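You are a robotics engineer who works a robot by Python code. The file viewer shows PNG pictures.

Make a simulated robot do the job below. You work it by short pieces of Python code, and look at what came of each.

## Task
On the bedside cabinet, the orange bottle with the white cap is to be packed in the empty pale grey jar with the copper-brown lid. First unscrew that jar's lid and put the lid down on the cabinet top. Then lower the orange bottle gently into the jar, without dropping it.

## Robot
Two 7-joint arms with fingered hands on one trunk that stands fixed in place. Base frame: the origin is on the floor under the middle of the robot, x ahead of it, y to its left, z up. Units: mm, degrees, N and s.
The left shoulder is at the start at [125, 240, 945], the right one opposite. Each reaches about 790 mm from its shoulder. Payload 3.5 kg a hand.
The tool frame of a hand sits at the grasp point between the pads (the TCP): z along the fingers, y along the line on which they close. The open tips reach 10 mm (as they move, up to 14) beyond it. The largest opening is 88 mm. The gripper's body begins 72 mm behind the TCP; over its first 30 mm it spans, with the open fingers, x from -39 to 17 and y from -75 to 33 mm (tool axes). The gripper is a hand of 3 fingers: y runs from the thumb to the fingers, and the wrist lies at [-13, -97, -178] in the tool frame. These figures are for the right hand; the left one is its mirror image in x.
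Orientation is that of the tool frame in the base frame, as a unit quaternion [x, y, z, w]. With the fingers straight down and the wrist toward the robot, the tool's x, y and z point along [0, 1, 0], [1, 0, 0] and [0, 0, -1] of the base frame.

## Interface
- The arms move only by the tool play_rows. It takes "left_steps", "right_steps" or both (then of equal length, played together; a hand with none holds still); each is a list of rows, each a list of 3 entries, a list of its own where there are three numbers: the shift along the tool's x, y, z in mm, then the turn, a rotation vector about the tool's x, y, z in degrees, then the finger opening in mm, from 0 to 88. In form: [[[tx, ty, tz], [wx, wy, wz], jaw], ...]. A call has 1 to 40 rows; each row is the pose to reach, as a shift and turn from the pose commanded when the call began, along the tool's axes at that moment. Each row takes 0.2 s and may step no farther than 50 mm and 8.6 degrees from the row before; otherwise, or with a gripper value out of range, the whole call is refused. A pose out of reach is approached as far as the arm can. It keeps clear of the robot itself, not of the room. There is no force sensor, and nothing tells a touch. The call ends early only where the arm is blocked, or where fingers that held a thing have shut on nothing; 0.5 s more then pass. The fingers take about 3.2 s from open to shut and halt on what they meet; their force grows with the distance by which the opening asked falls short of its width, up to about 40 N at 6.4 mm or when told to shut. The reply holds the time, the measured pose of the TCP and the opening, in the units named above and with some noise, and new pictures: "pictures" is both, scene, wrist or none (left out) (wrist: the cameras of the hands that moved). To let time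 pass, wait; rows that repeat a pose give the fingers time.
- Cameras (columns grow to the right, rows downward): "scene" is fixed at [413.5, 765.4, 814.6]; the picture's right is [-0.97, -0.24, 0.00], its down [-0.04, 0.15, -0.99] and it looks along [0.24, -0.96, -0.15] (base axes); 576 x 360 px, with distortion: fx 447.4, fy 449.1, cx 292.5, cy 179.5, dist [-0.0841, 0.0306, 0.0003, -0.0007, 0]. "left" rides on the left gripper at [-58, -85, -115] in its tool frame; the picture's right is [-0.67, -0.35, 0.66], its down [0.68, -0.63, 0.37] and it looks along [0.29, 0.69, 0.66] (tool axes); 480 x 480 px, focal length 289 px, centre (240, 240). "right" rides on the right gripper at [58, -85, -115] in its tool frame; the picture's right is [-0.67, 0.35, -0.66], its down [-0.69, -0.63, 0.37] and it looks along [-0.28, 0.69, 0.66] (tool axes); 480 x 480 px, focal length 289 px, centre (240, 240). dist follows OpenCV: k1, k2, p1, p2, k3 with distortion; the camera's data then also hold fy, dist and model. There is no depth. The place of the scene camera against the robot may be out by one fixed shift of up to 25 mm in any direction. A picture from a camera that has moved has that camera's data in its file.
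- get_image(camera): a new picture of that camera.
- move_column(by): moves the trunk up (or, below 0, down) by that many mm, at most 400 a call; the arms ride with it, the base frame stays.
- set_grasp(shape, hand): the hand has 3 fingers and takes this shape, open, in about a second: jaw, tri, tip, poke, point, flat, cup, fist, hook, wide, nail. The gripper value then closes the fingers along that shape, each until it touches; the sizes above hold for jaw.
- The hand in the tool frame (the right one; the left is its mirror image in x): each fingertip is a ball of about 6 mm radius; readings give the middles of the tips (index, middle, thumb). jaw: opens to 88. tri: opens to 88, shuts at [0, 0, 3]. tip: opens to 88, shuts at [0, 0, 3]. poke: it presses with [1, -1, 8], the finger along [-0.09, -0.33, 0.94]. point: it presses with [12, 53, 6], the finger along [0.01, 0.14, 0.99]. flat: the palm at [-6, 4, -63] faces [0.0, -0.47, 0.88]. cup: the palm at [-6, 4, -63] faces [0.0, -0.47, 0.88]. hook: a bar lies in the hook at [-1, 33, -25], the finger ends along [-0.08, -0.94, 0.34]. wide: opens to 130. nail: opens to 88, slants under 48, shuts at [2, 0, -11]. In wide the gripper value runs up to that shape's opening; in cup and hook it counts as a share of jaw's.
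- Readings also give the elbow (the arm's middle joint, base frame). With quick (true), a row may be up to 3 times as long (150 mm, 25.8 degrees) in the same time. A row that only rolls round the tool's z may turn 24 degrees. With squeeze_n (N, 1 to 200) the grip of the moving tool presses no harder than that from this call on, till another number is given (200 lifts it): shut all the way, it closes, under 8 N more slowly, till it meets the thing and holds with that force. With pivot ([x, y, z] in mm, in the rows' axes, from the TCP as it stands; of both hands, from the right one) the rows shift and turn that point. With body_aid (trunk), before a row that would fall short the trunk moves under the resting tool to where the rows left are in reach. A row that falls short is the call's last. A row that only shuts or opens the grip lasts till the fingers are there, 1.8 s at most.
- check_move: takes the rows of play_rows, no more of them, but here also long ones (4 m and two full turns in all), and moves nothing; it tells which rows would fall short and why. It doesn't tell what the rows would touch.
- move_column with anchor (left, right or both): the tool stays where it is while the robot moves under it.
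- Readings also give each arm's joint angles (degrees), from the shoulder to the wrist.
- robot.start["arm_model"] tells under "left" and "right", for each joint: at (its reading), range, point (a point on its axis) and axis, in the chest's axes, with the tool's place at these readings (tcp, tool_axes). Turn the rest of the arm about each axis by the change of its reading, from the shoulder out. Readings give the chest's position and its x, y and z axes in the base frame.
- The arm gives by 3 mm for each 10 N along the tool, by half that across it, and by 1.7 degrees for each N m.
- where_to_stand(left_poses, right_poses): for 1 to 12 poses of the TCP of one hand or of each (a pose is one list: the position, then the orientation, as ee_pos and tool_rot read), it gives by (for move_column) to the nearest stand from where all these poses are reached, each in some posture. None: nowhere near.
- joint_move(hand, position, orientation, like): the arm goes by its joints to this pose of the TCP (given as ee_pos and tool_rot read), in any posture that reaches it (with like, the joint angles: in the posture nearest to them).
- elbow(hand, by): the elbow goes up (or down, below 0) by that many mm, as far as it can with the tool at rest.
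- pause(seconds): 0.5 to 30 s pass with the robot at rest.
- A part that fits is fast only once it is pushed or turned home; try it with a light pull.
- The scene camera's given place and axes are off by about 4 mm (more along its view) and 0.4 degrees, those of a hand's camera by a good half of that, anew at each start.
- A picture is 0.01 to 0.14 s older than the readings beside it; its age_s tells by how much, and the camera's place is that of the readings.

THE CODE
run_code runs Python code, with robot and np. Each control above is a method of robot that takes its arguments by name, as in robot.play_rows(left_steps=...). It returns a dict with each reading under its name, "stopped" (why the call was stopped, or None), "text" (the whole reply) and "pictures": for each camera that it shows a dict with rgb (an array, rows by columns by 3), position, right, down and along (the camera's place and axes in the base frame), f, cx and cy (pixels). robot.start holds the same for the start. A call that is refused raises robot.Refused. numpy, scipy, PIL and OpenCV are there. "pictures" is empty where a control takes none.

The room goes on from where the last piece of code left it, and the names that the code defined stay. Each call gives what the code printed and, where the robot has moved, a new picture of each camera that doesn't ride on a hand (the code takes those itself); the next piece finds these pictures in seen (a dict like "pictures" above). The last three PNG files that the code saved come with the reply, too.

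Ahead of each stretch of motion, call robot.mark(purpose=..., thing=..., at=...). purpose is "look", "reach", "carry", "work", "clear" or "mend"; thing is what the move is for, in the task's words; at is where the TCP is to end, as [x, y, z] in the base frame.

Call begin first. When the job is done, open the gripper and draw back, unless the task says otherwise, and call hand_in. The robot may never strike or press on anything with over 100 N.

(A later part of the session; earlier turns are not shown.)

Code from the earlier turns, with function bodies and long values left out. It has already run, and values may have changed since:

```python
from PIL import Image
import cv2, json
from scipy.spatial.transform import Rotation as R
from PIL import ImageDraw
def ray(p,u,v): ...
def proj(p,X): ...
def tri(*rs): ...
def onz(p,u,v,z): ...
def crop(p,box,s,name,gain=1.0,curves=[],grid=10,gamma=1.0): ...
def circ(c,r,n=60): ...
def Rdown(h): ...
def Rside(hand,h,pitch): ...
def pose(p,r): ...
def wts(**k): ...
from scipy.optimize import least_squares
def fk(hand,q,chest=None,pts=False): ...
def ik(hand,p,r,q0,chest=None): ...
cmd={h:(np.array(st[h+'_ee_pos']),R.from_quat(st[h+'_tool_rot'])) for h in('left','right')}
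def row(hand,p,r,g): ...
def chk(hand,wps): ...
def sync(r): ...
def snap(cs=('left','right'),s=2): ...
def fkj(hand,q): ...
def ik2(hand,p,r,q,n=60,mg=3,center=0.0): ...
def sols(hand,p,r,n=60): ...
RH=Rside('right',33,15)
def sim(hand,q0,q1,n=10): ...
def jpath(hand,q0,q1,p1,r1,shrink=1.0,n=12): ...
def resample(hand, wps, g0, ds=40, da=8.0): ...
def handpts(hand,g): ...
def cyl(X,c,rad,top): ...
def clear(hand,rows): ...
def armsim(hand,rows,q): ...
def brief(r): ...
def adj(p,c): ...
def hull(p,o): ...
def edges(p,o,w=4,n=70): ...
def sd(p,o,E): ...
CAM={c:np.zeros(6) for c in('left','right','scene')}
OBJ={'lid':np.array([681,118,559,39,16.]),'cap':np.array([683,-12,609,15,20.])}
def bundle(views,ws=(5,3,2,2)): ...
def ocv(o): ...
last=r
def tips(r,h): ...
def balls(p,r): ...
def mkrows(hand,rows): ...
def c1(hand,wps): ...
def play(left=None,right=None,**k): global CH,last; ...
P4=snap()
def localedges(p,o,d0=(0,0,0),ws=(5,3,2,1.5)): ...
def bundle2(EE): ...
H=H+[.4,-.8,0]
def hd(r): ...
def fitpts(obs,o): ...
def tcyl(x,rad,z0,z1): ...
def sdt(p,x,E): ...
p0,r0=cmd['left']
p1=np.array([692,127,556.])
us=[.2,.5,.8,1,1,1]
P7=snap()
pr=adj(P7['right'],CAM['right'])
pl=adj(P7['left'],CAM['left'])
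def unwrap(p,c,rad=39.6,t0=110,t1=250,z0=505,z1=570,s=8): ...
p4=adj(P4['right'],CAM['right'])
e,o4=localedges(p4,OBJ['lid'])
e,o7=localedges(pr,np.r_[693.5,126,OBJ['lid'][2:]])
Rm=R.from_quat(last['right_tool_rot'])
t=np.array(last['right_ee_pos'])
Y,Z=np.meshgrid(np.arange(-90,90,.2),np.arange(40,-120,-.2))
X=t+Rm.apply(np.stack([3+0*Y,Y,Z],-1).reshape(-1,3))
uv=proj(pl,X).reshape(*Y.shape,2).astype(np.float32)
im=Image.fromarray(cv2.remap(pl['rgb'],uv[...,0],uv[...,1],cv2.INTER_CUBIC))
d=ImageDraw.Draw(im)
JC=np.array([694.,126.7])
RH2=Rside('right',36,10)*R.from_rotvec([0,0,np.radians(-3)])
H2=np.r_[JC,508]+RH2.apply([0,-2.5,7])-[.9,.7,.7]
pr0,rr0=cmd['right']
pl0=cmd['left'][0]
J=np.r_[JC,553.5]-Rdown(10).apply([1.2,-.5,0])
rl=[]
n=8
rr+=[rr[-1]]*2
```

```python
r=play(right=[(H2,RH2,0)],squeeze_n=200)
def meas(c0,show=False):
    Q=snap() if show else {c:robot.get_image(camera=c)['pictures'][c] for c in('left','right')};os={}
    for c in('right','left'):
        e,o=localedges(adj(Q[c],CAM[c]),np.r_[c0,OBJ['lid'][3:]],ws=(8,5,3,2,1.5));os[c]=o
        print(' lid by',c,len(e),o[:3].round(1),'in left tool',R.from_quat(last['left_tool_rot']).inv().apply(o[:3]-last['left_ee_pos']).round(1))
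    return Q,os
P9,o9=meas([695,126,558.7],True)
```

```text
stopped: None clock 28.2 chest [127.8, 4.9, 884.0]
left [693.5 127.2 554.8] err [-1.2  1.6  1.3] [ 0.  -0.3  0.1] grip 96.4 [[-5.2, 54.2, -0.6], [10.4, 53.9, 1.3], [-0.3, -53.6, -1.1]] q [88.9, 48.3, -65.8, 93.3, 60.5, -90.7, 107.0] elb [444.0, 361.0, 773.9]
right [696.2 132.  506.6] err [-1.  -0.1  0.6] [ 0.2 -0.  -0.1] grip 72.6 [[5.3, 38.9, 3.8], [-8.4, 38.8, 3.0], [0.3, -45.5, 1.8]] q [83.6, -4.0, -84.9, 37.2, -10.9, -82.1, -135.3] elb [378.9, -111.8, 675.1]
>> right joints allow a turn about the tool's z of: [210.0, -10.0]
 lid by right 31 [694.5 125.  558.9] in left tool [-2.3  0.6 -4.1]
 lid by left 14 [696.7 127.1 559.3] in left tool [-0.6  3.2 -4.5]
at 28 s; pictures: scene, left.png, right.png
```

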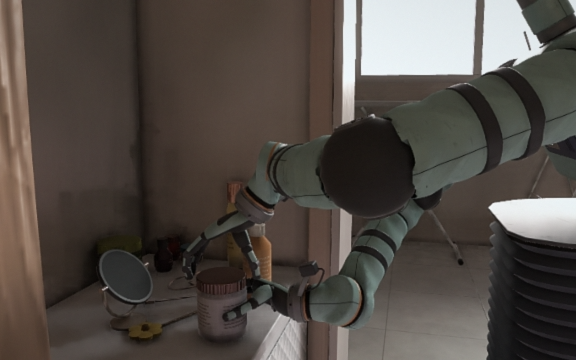

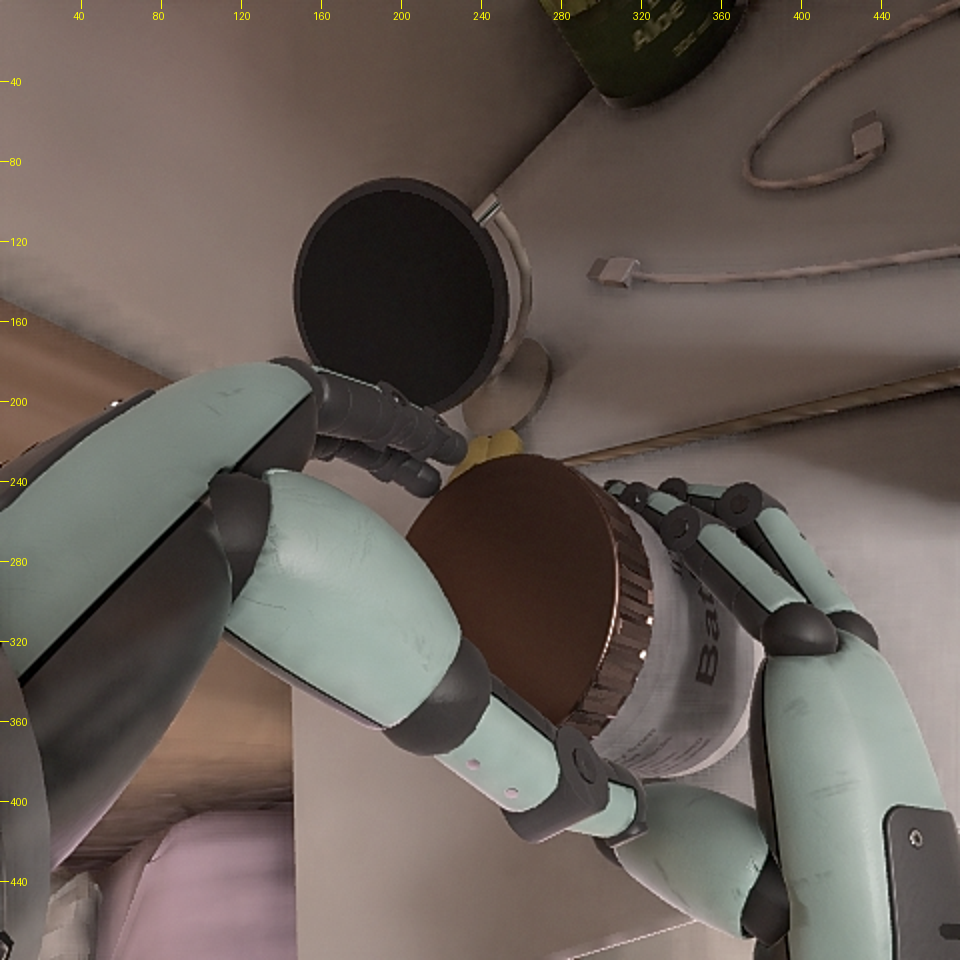

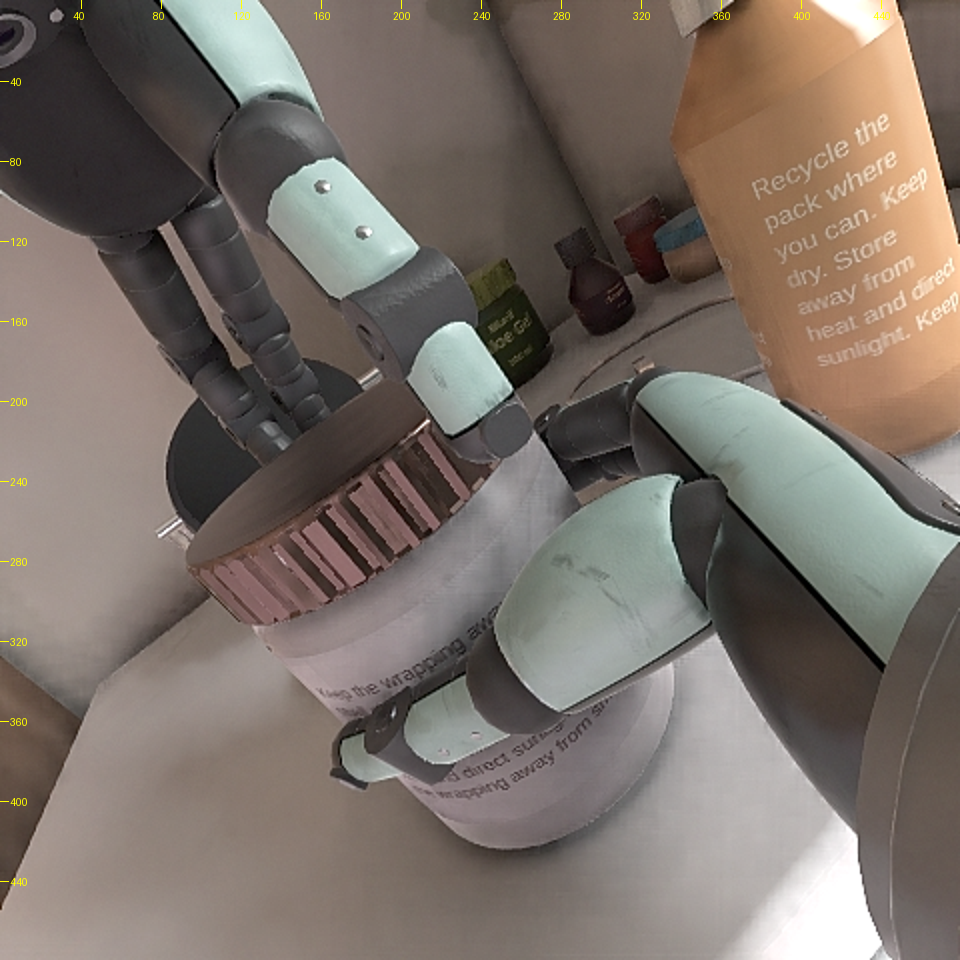

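```python
Q,o9=meas([694,132,558.7])
pr=adj(Q['right'],CAM['right']);pl=adj(Q['left'],CAM['left'])
obs=[(pr,[(93.5,284),(105,261),(150,221),(200,193),(127,312),(165,300),(210,268),(245,236)]),(pl,[(262,227),(235,236),(205,266),(326,300),(318,335),(300,360),(318,263)])]
s=least_squares(lambda x:np.concatenate([sdt(p,x,e) for p,e in obs]),np.r_[694,132,558,0,0]);x=s.x;print(x.round(1),s.fun.round(1))
crop(pr,(60,120,360,440),3,'a.png',1.3,ocv(o9['right'])+[circ([*o9['right'][:2],461.5],38)],grid=20,gamma=.8)
crop(pl,(160,160,480,440),3,'b.png',1.3,ocv(o9['left'])+[circ([*o9['left'][:2],461.5],38)]+balls(pl,last),grid=20,gamma=.8)
```

```text
lid by right 58 [693.4 132.1 559.1] in left tool [ 4.8  0.8 -4.3]
 lid by left 51 [695.9 133.2 557.5] in left tool [ 5.5  3.4 -2.7]
[697.2 133.4 556.8   1.8   2.3] [ 0.7 -0.3  2.5 -1.1 -0.4  1.1 -0.8 -0.1 -0.2 -1.2 -0.8  0.4  0.1 -1.3  1.1]
at 28 s; pictures: a.png, b.png
```

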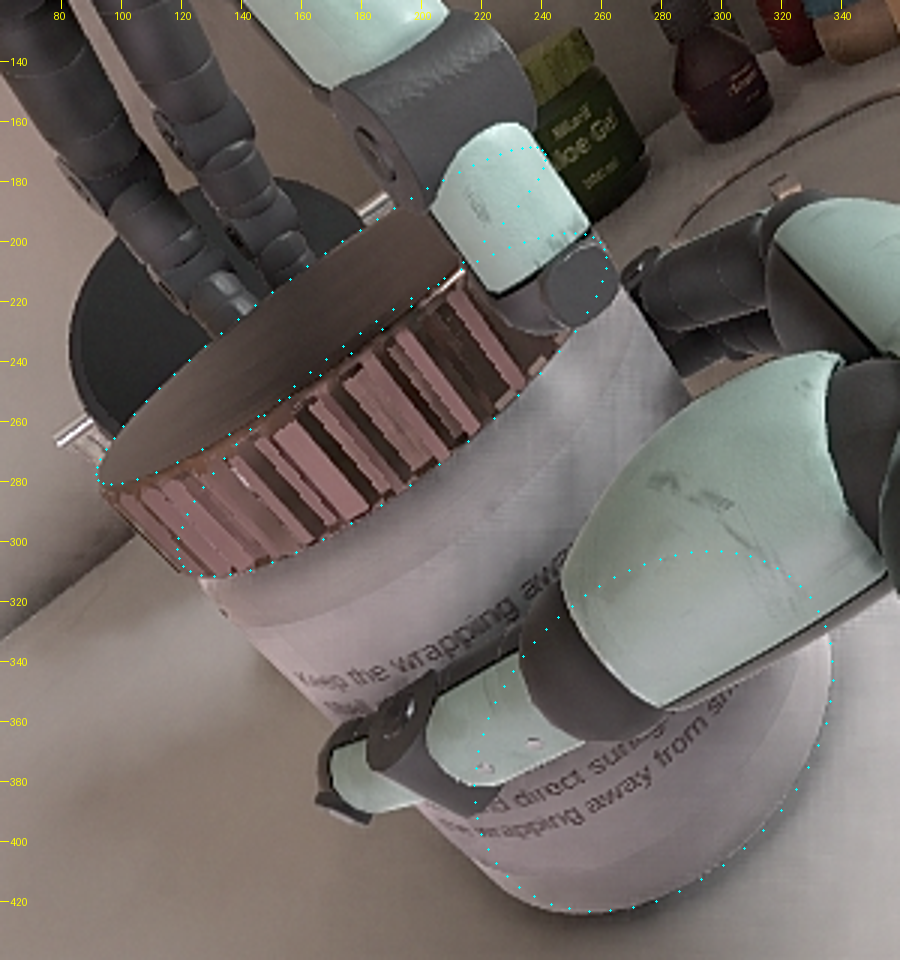

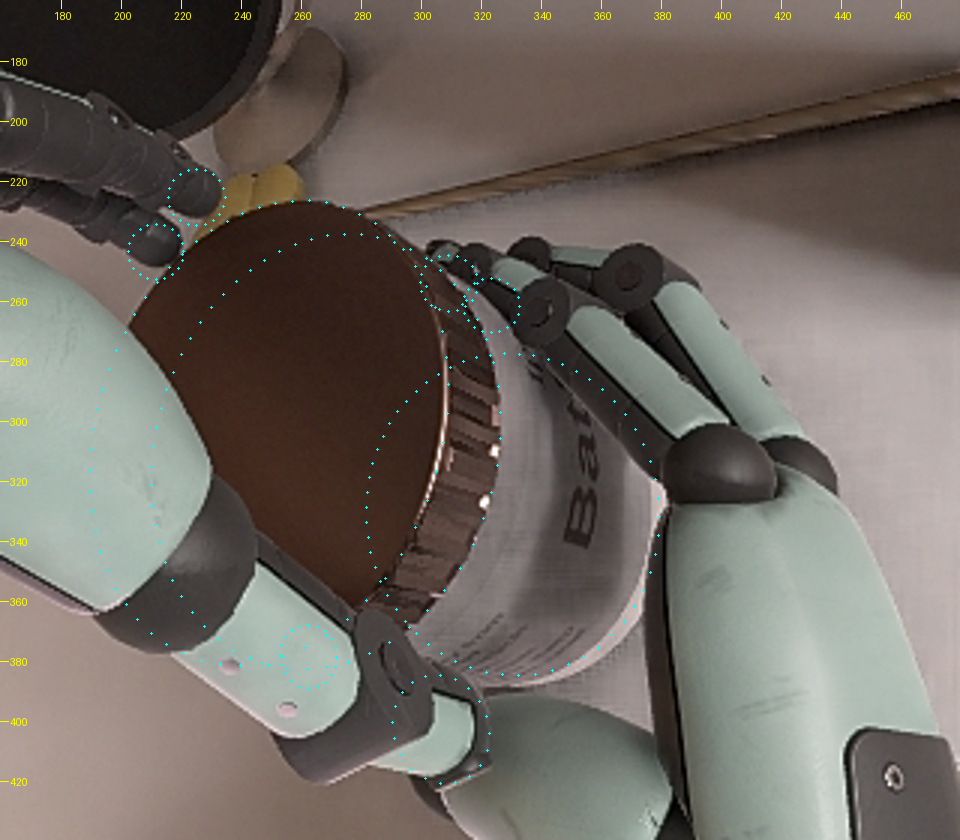

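```python
J=cmd['left'][0]+Rdown(10).apply([4,3,1.5])
robot.mark(purpose='work',thing='copper-brown lid',at=J.tolist())
r=play(left=[(J,Rdown(10),92),(J,Rdown(10),0)],squeeze_n=200)
Q0,o0=meas([694,132.5,558.7])
r=play(left=[(J+[0,0,-1],Rdown(h),0) for h in(12,14.5,17,19.5,22)])
Q1,o1=meas([694,132.5,558.7],True)
Image.fromarray(np.vstack([unwrap(adj(Q['right'],CAM['right']),o['right']) for Q,o in((Q0,o0),(Q1,o1))])).save('a.png')
```

```text
stopped: None clock 30.0 chest [127.7, 4.8, 884.0]
left [695.  130.9 552.7] err [-2.   0.8  0.7] [-0.   0.2  0.1] grip 74.7 [[-6.0, 40.5, 3.2], [10.3, 42.4, 3.0], [-2.6, -43.4, 3.5]] q [88.8, 48.6, -65.7, 92.9, 60.7, -90.1, 106.3] elb [439.7, 362.5, 772.2]
right [696.5 132.  506.7] err [-0.7 -0.1  0.7] [ 0.1 -0.  -0.2] grip 72.8 [[5.3, 38.9, 3.8], [-8.4, 38.8, 3.0], [-0.6, -45.6, 1.4]] q [83.7, -4.2, -84.9, 36.8, -10.9, -82.0, -135.3] elb [379.2, -110.5, 675.5]
>> left joints allow a turn about the tool's z of: [130.0, -60.0]
 lid by right 52 [693.6 132.3 559.2] in left tool [ 1.6 -1.2 -6.5]
 lid by left 58 [695.3 134.  560. ] in left tool [ 3.   0.8 -7.3]
stopped: None clock 31.5 chest [127.6, 4.8, 883.9]
left [696.8 129.  552. ] err [-0.2 -1.1  1. ] [ 0.1 -0.2 -1.2] grip 74.0 [[-7.0, 39.2, 3.5], [8.0, 42.4, 3.3], [6.8, -42.7, 2.8]] q [90.1, 45.4, -66.3, 90.4, 63.5, -99.5, 119.4] elb [447.4, 347.3, 772.4]
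right [696.3 133.7 507.6] err [-0.9  1.6  1.6] [0.1 0.  0.8] grip 72.7 [[4.9, 39.1, 3.9], [-8.4, 38.8, 3.0], [-0.6, -45.6, 1.4]] q [83.7, -3.5, -85.3, 37.9, -11.1, -81.5, -135.5] elb [382.4, -115.5, 676.6]
>> left joints allow a turn about the tool's z of: [140.0, -50.0]
 lid by right 50 [693.9 135.7 558.7] in left tool [ 7.3 -0.3 -6.7]
 lid by left 54 [694.9 135.4 559.7] in left tool [ 6.6  0.5 -7.6]
at 31 s; pictures: scene, left.png, right.png, a.png
```

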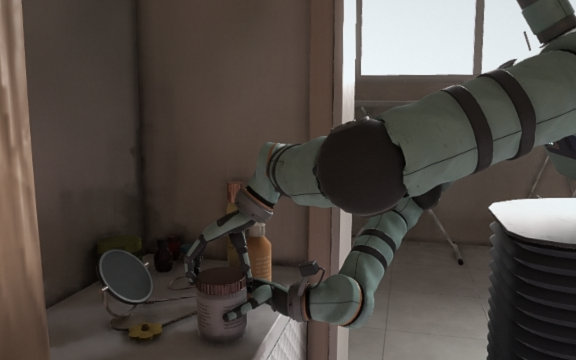

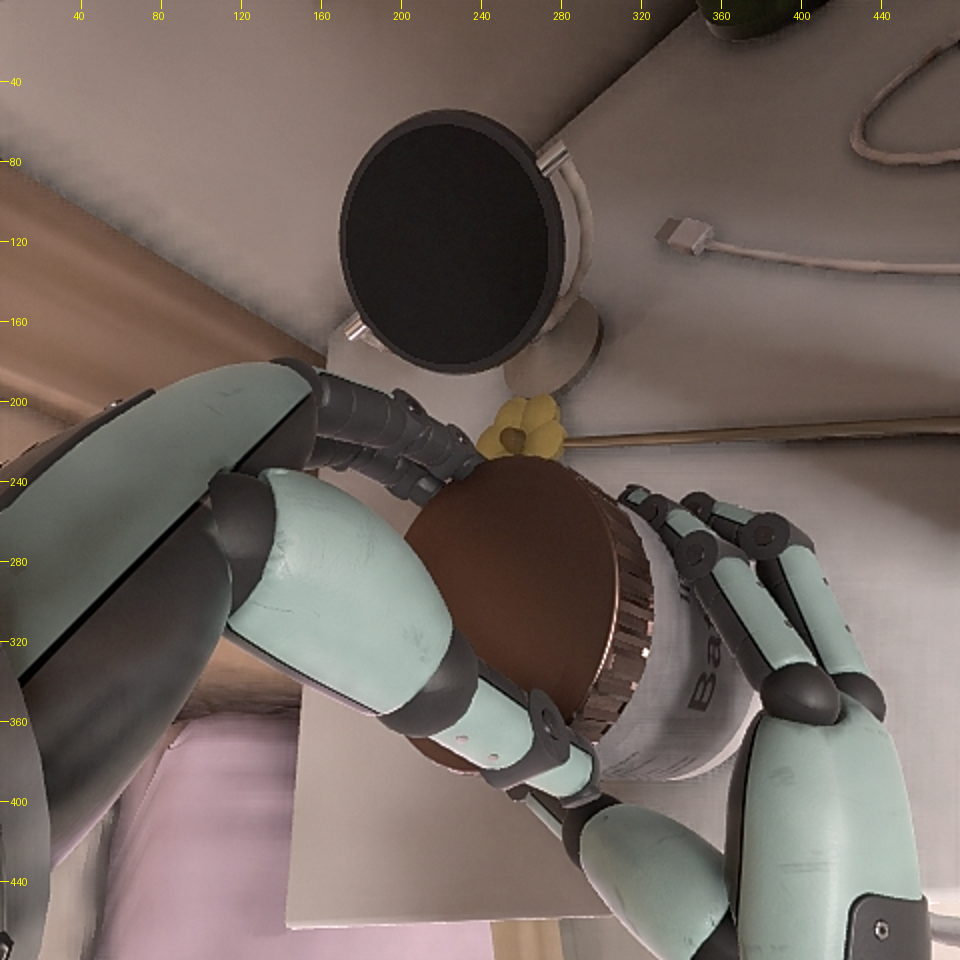

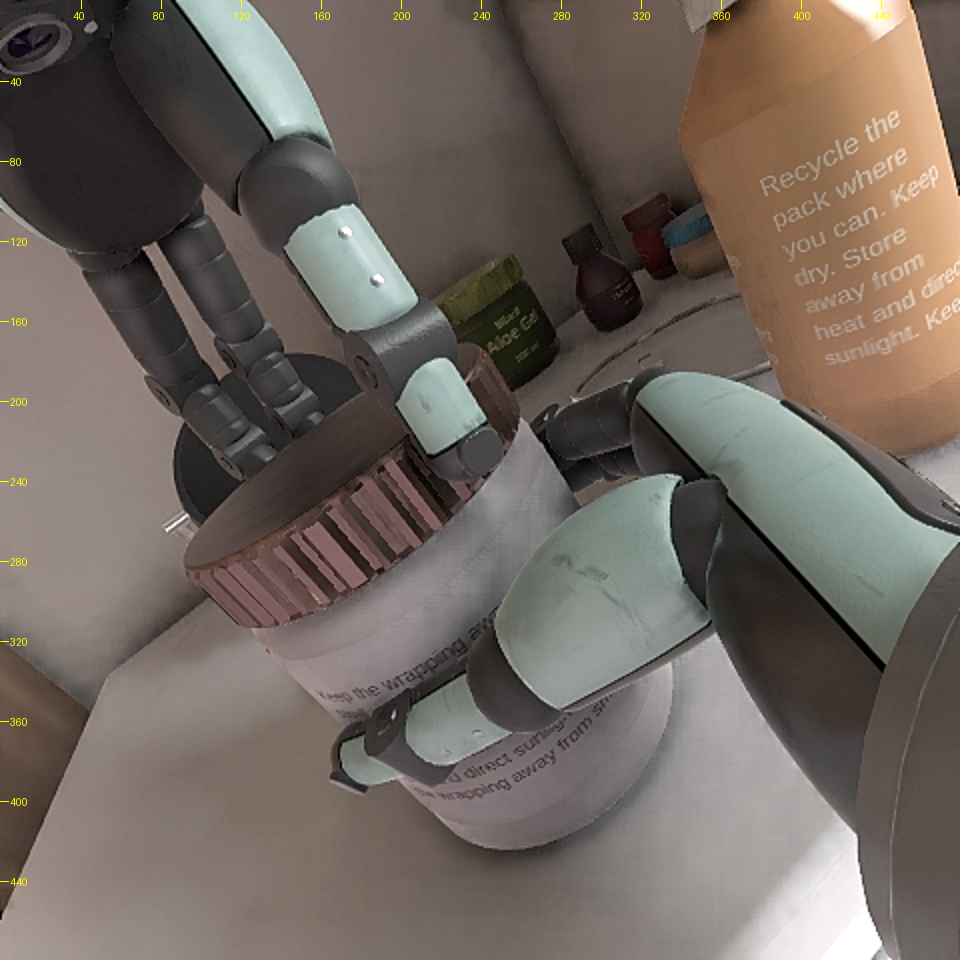

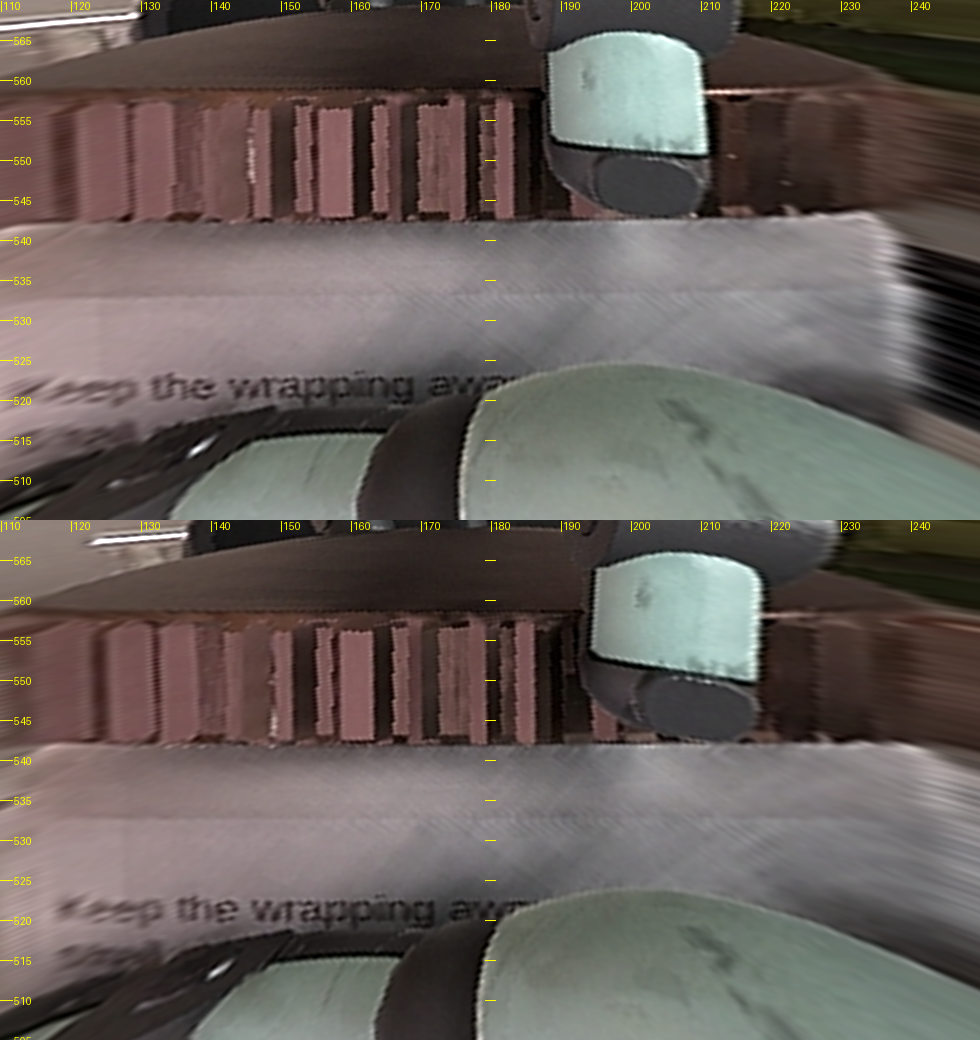

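```python
r=play(left=[(J+[0,0,-1]+Rdown(h).apply([dx,0,0]),Rdown(h),0) for h,dx in((24,1),(26,2),(28,3))])
Q2,o2=meas([694,135,558.7],True)
Image.fromarray(np.vstack([unwrap(adj(Q['right'],CAM['right']),o['right']) for Q,o in((Q1,o1),(Q2,o2))])).save('a.png')
```

```text
stopped: None clock 32.7 chest [127.2, 4.6, 884.0]
left [696.4 130.7 553.5] err [ 0.8 -2.   2.5] [ 0.2 -0.4 -1.9] grip 73.7 [[-7.7, 37.9, 4.5], [8.0, 42.4, 3.3], [-3.3, -41.6, 4.4]] q [90.2, 43.9, -65.9, 89.3, 65.3, -104.5, 125.7] elb [447.2, 336.9, 766.8]
right [695.4 135.9 506.9] err [-1.8  3.8  0.9] [0.  0.  1.5] grip 80.3 [[5.9, 37.7, 3.9], [-9.3, 36.9, 4.4], [0.0, -47.2, 1.7]] q [83.7, -3.0, -85.7, 38.9, -11.3, -81.2, -135.6] elb [384.2, -117.7, 674.3]
>> left joints allow a turn about the tool's z of: [150.0, -40.0]
 lid by right 46 [687.4 134.4 560.2] in left tool [ 7.3 -6.4 -6.7]
 lid by left 21 [692.2 132.7 564.3] in left tool [  3.6  -2.8 -10.8]
at 33 s; pictures: scene, left.png, right.png, a.png
```

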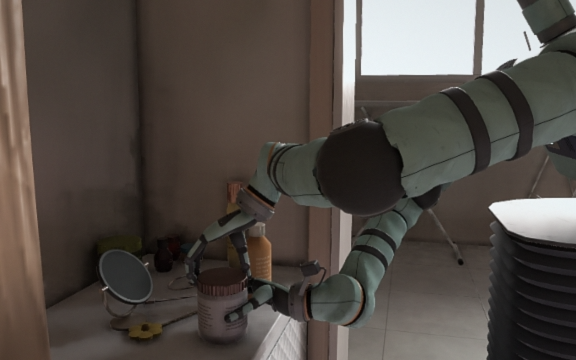

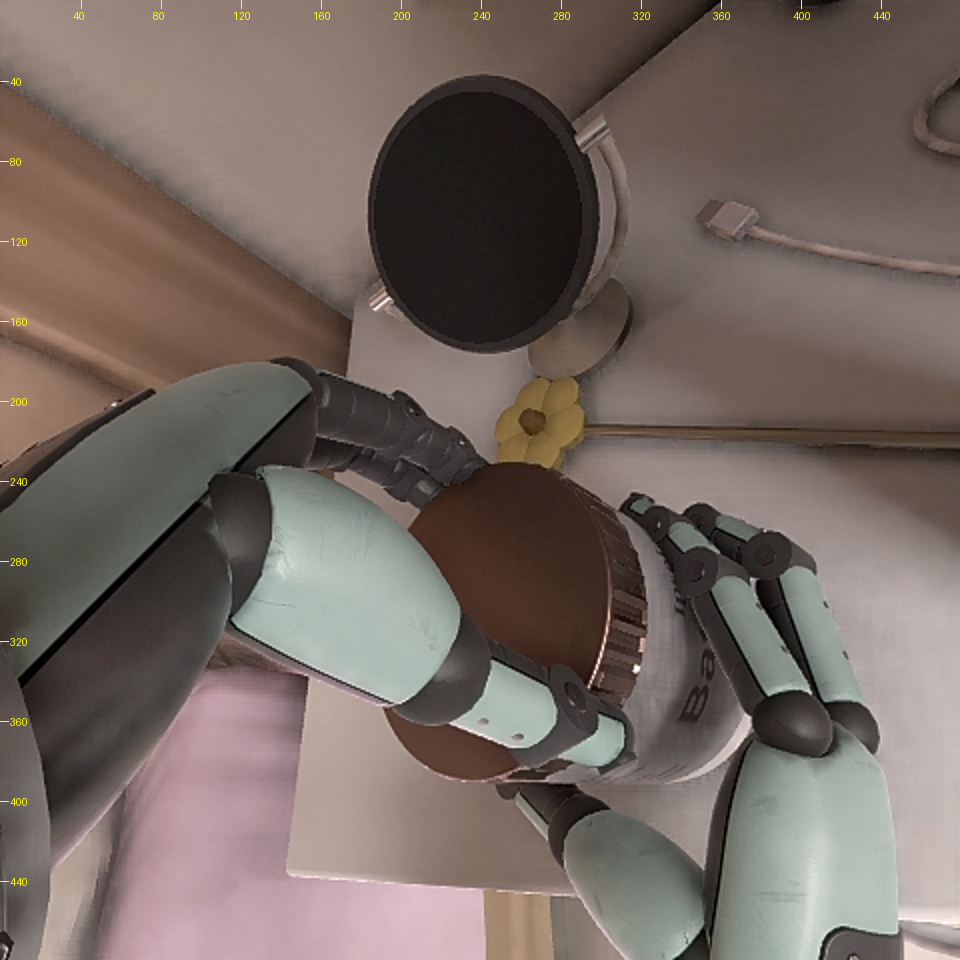

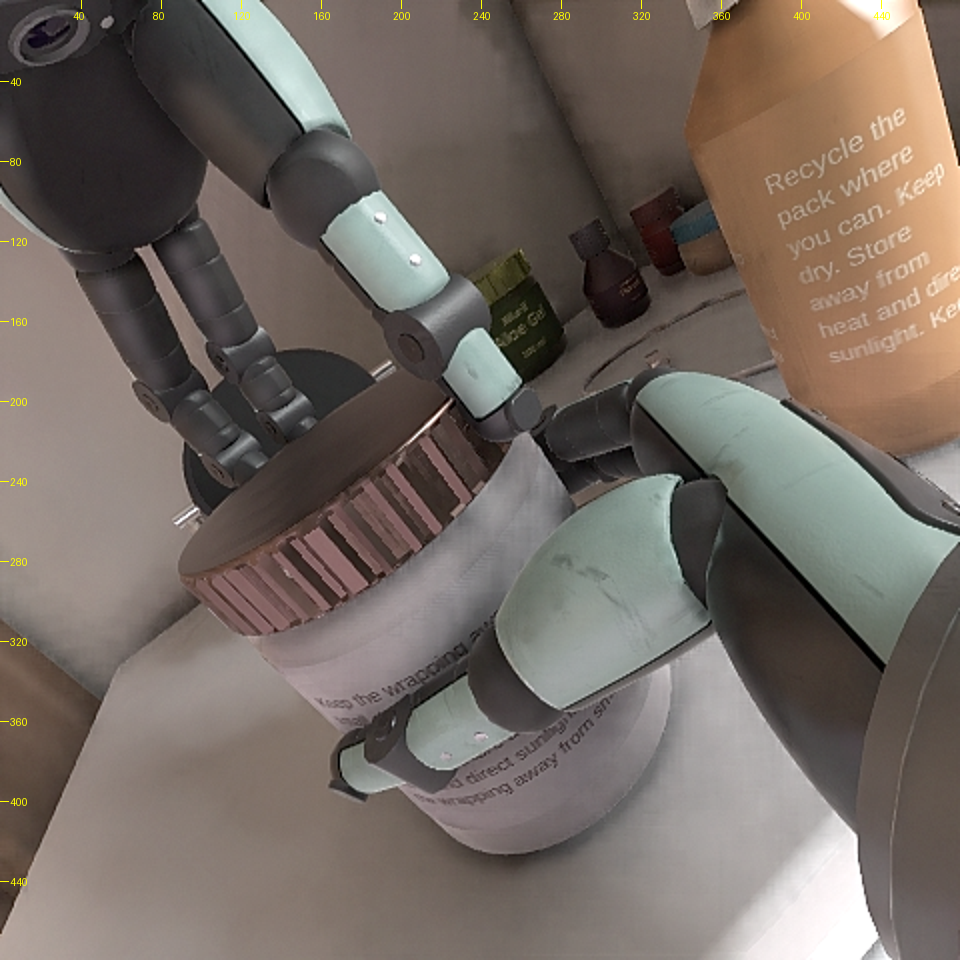

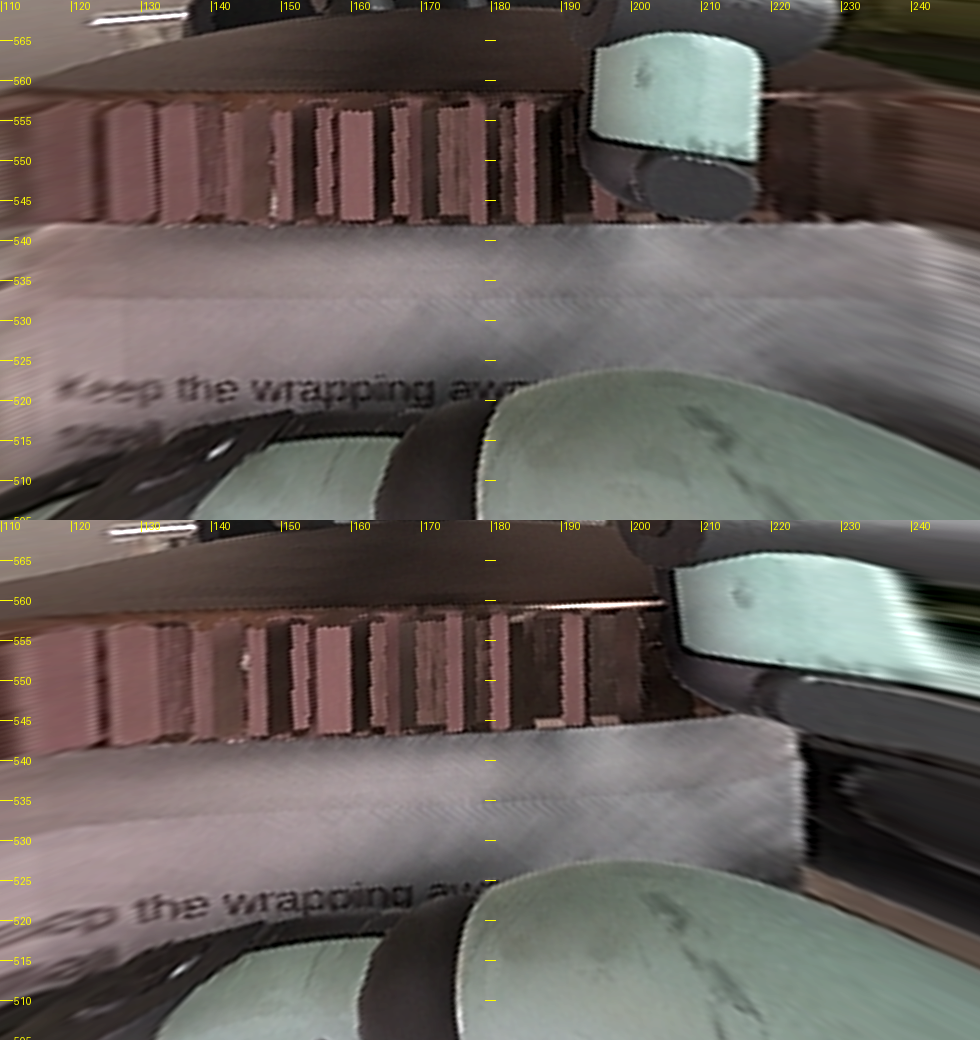

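```python
r=play(left=[(J+[0,0,-1]+Rdown(h).apply([dx,0,0]),Rdown(h),0) for h,dx in((29.5,4.5),(31,6),(32.5,7))])
Q3,o3=meas([692,140,558.7],True)
```

```text
stopped: None clock 33.8 chest [127.0, 4.4, 884.1]
left [695.9 131.5 555.2] err [ 2.7 -4.5  4.2] [-0.3 -0.3 -0.9] grip 72.4 [[-6.4, 35.9, 3.7], [9.5, 41.3, 2.9], [-11.1, -35.9, 4.2]] q [90.5, 42.5, -65.4, 87.8, 67.4, -109.0, 131.8] elb [451.4, 331.1, 767.0]
right [693.9 137.5 507.8] err [-3.3  5.4  1.8] [-0.1 -0.4  0.9] grip 80.2 [[5.6, 36.0, 5.4], [-7.8, 35.9, 3.9], [-2.1, -48.8, 0.7]] q [83.6, -4.2, -85.5, 37.6, -11.4, -82.0, -135.3] elb [379.6, -113.1, 676.0]
>> left joints allow a turn about the tool's z of: [150.0, -30.0]
 lid by right 29 [692.7 141.7 559.1] in left tool [10.4  2.6 -4. ]
 lid by left 32 [688.7 138.2 563.9] in left tool [ 9.4 -2.6 -8.8]
at 34 s; pictures: scene, left.png, right.png
```

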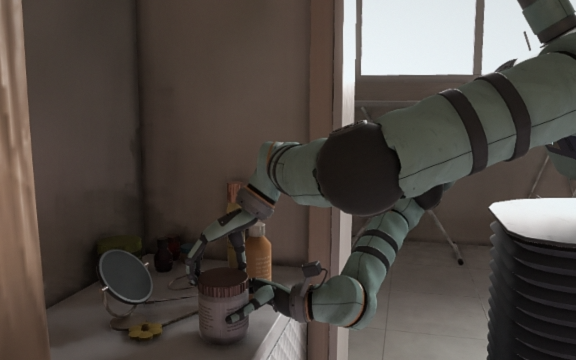

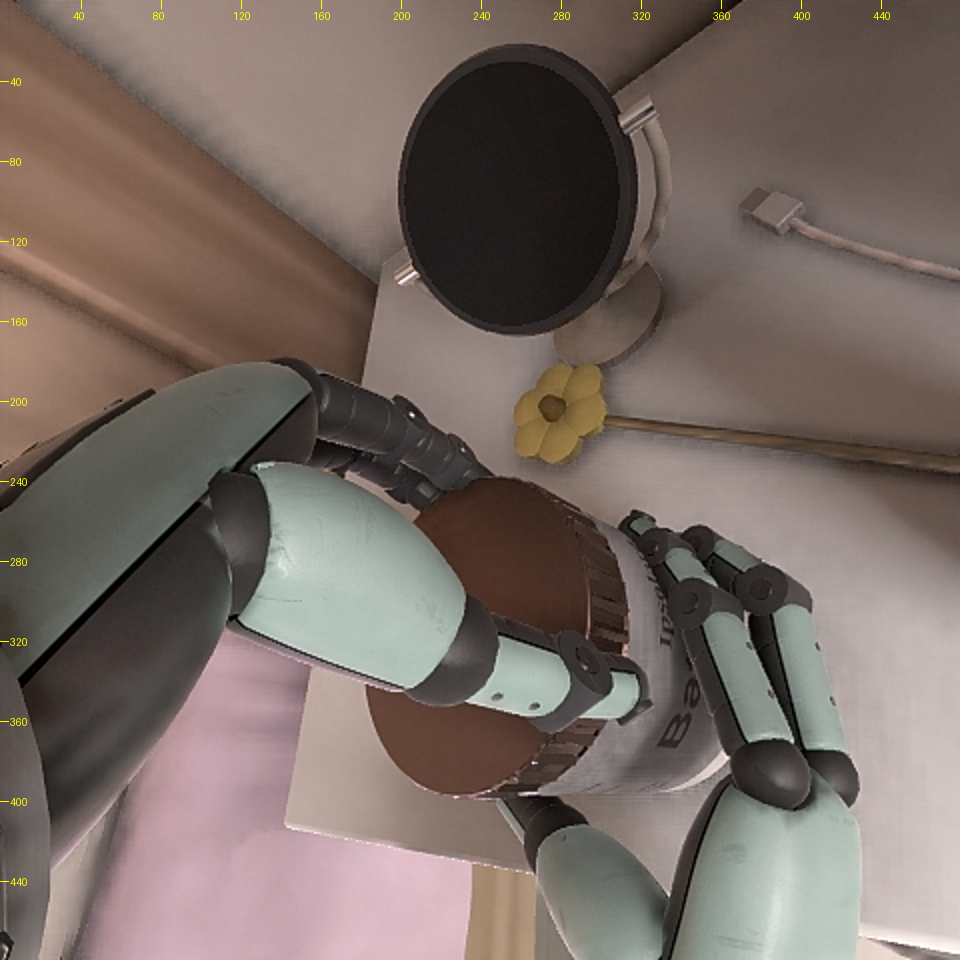

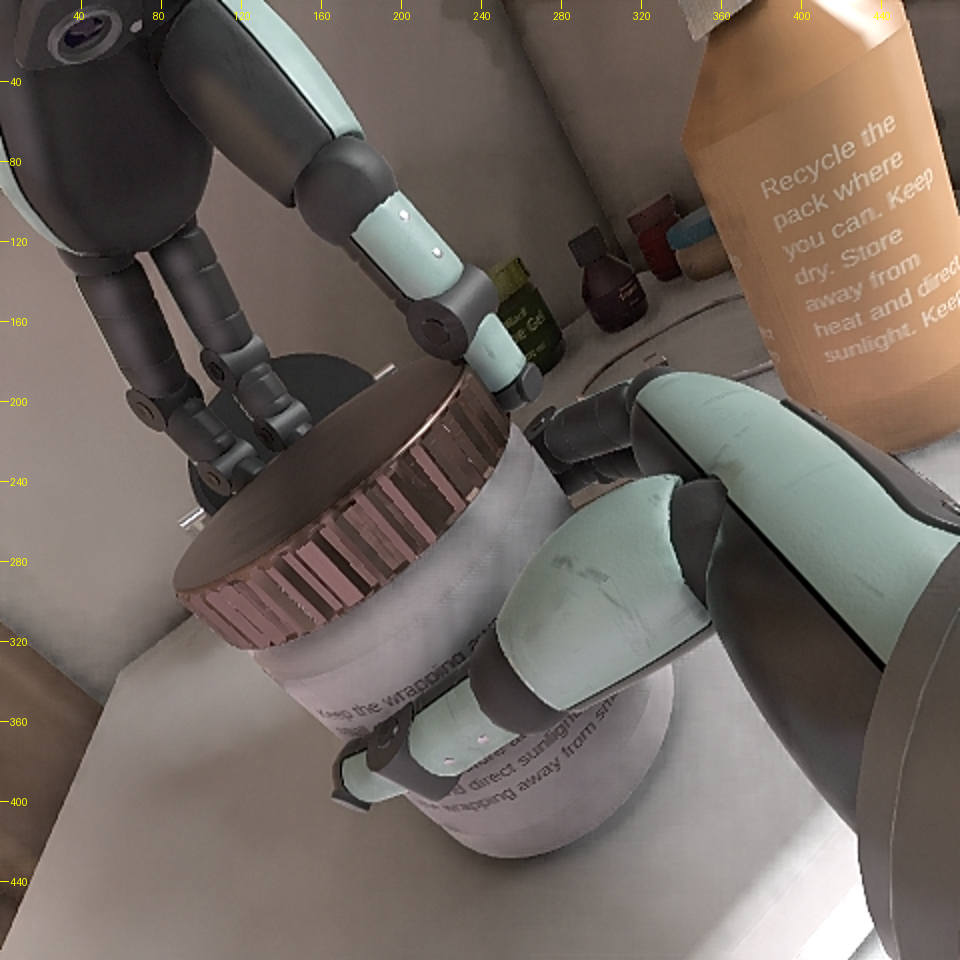

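```python
ims=[]
for Q in(Q0,Q1,Q2,Q3):
    crop(Q['right'],(80,170,290,380),3,'t.png',1.5,grid=20,gamma=.9);ims.append(np.array(Image.open('t.png')))
Image.fromarray(np.vstack([np.hstack(ims[:2]),np.hstack(ims[2:])])).save('a.png')
ims=[]
for Q in(Q0,Q1,Q2,Q3):
    crop(Q['left'],(170,200,380,410),3,'t.png',1.6,grid=20,gamma=.8);ims.append(np.array(Image.open('t.png')))
Image.fromarray(np.vstack([np.hstack(ims[:2]),np.hstack(ims[2:])])).save('b.png')
crop(seen['scene'],(170,220,320,355),7,'t.png',1.5,gamma=.8)
```

```text
at 34 s; pictures: a.png, b.png, t.png
```

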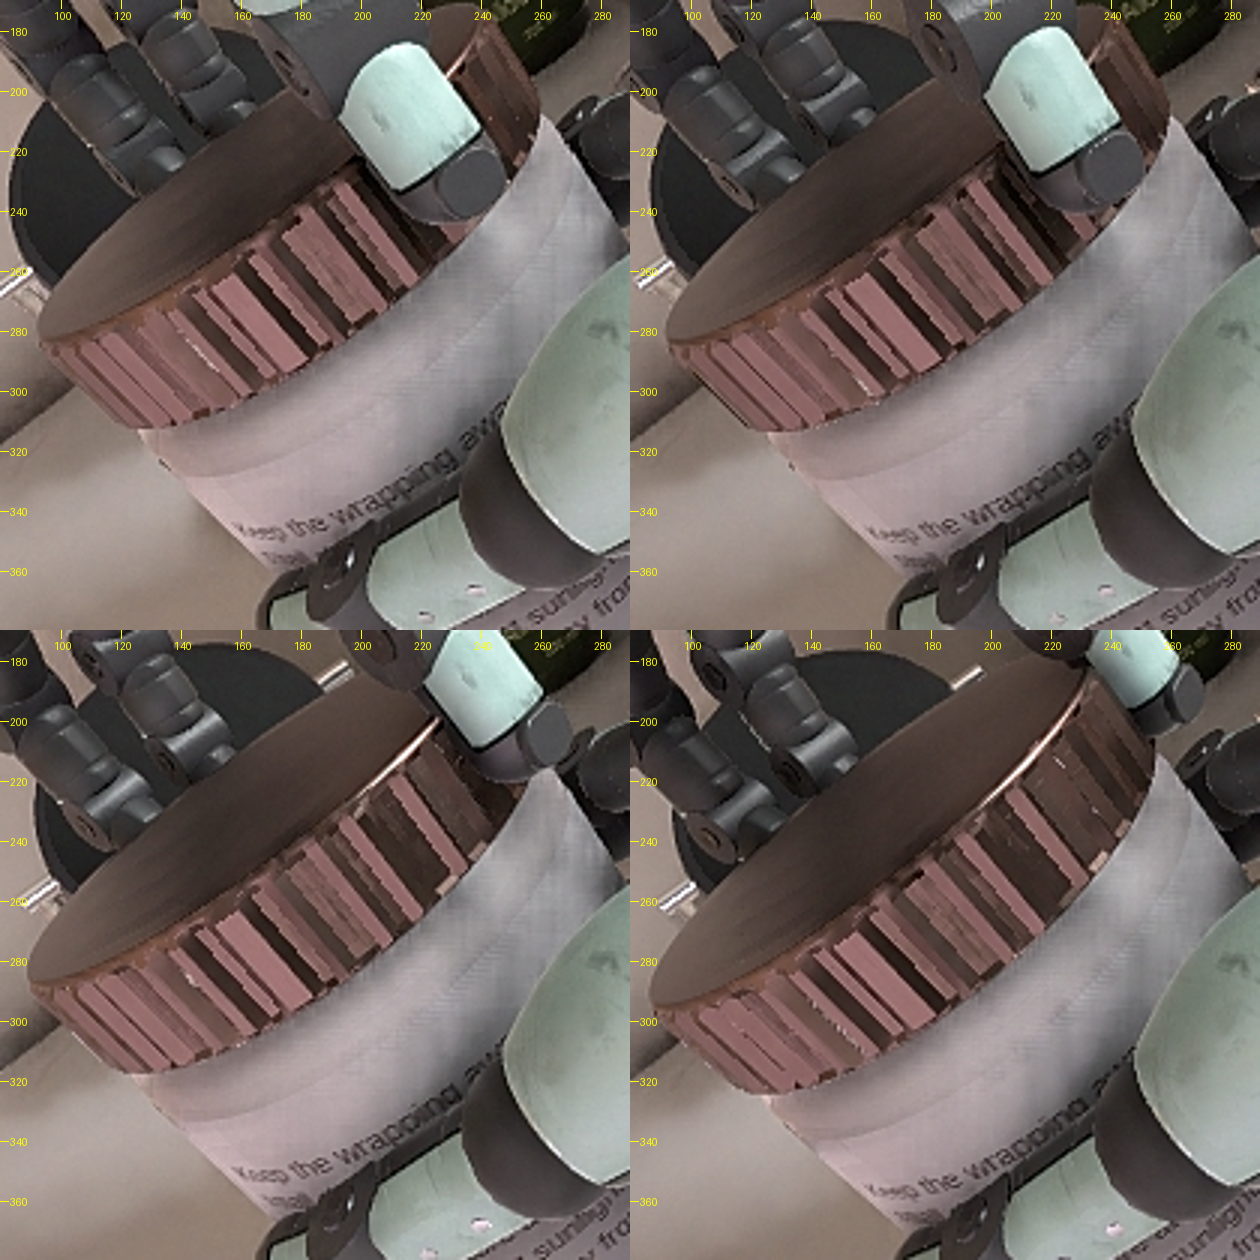

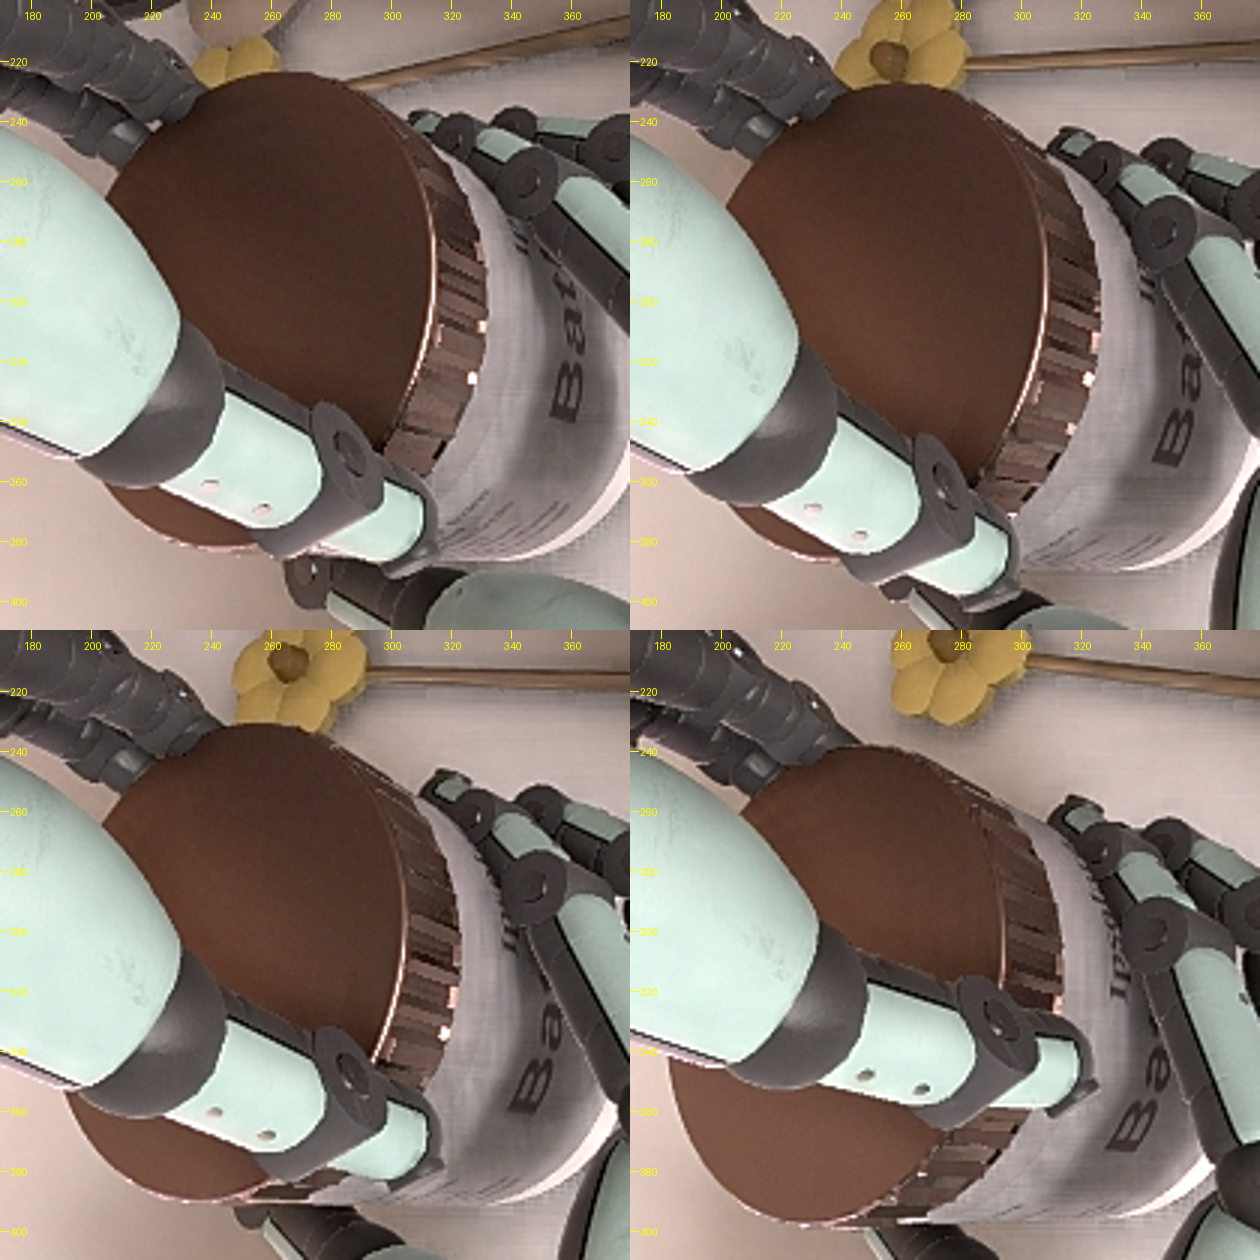

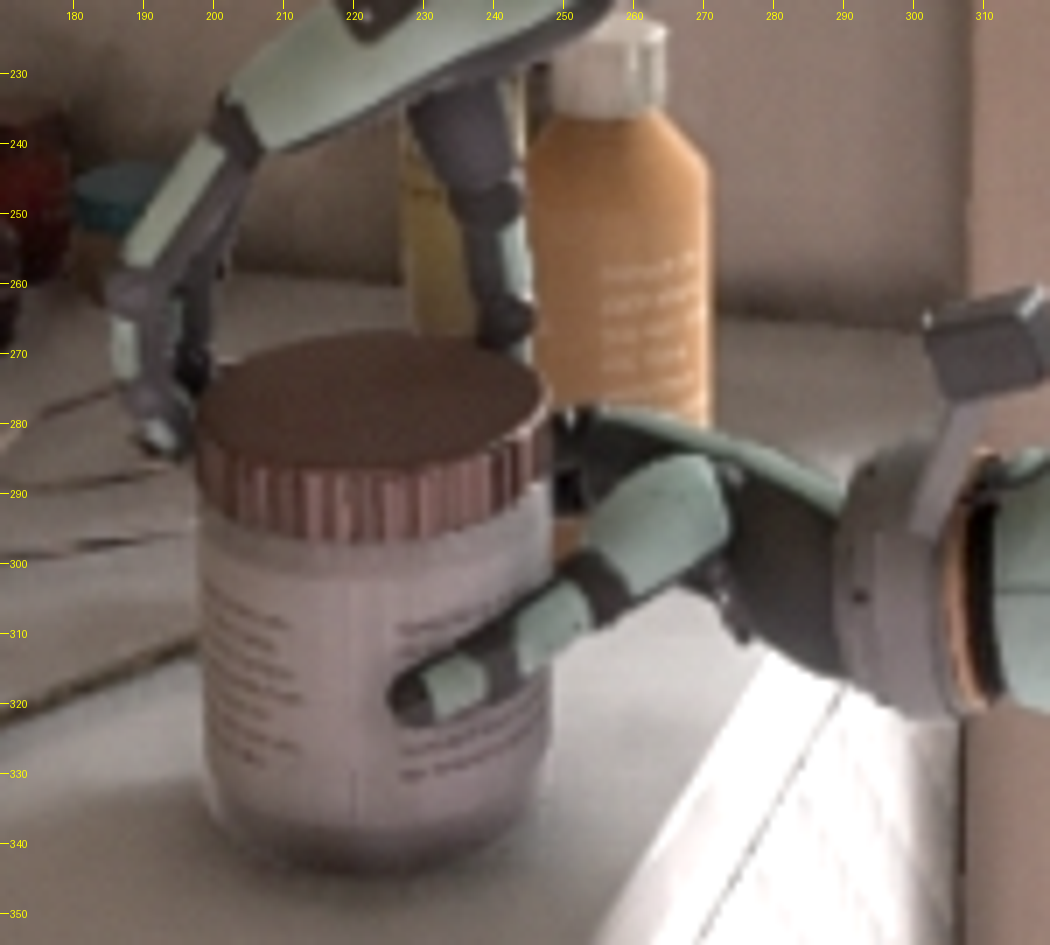

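```python
robot.mark(purpose='mend',thing='copper-brown lid',at=J.tolist())
p0=cmd['left'][0]
r=play(left=[(p0,Rdown(32.5),76),(p0+[.5,-.5,.5],Rdown(32.5),84),(p0+[1,-1,1],Rdown(32.5),94)])
Q4,o4=meas([693,136,558.7],True)
Image.fromarray(np.vstack([unwrap(adj(Q['right'],CAM['right']),o['right']) for Q,o in((Q0,o0),(Q4,o4))])).save('a.png')
```

```text
stopped: None clock 35.7 chest [127.8, 4.8, 883.9]
left [694.4 135.6 552.5] err [0.2 0.6 0.5] [0.2 0.1 0. ] grip 95.5 [[-4.2, 52.8, 1.5], [9.2, 53.6, 1.6], [3.2, -54.7, -2.3]] q [90.4, 42.4, -65.4, 87.7, 68.2, -110.2, 132.8] elb [449.1, 328.3, 763.4]
right [697.8 133.  507.4] err [0.6 0.9 1.4] [ 0.3 -0.1 -0.3] grip 80.7 [[3.9, 37.2, 4.7], [-10.0, 37.3, 4.5], [3.4, -47.4, 2.3]] q [83.6, -4.4, -84.9, 36.6, -11.0, -82.1, -135.0] elb [380.2, -112.2, 678.2]
>> left joints allow a turn about the tool's z of: [150.0, -30.0]
 lid by right 45 [701.8 134.9 558.3] in left tool [-4.5  5.9 -5.8]
 lid by left 49 [696.1 135.  560.2] in left tool [-1.4  1.1 -7.7]
at 36 s; pictures: scene, left.png, right.png, a.png
```

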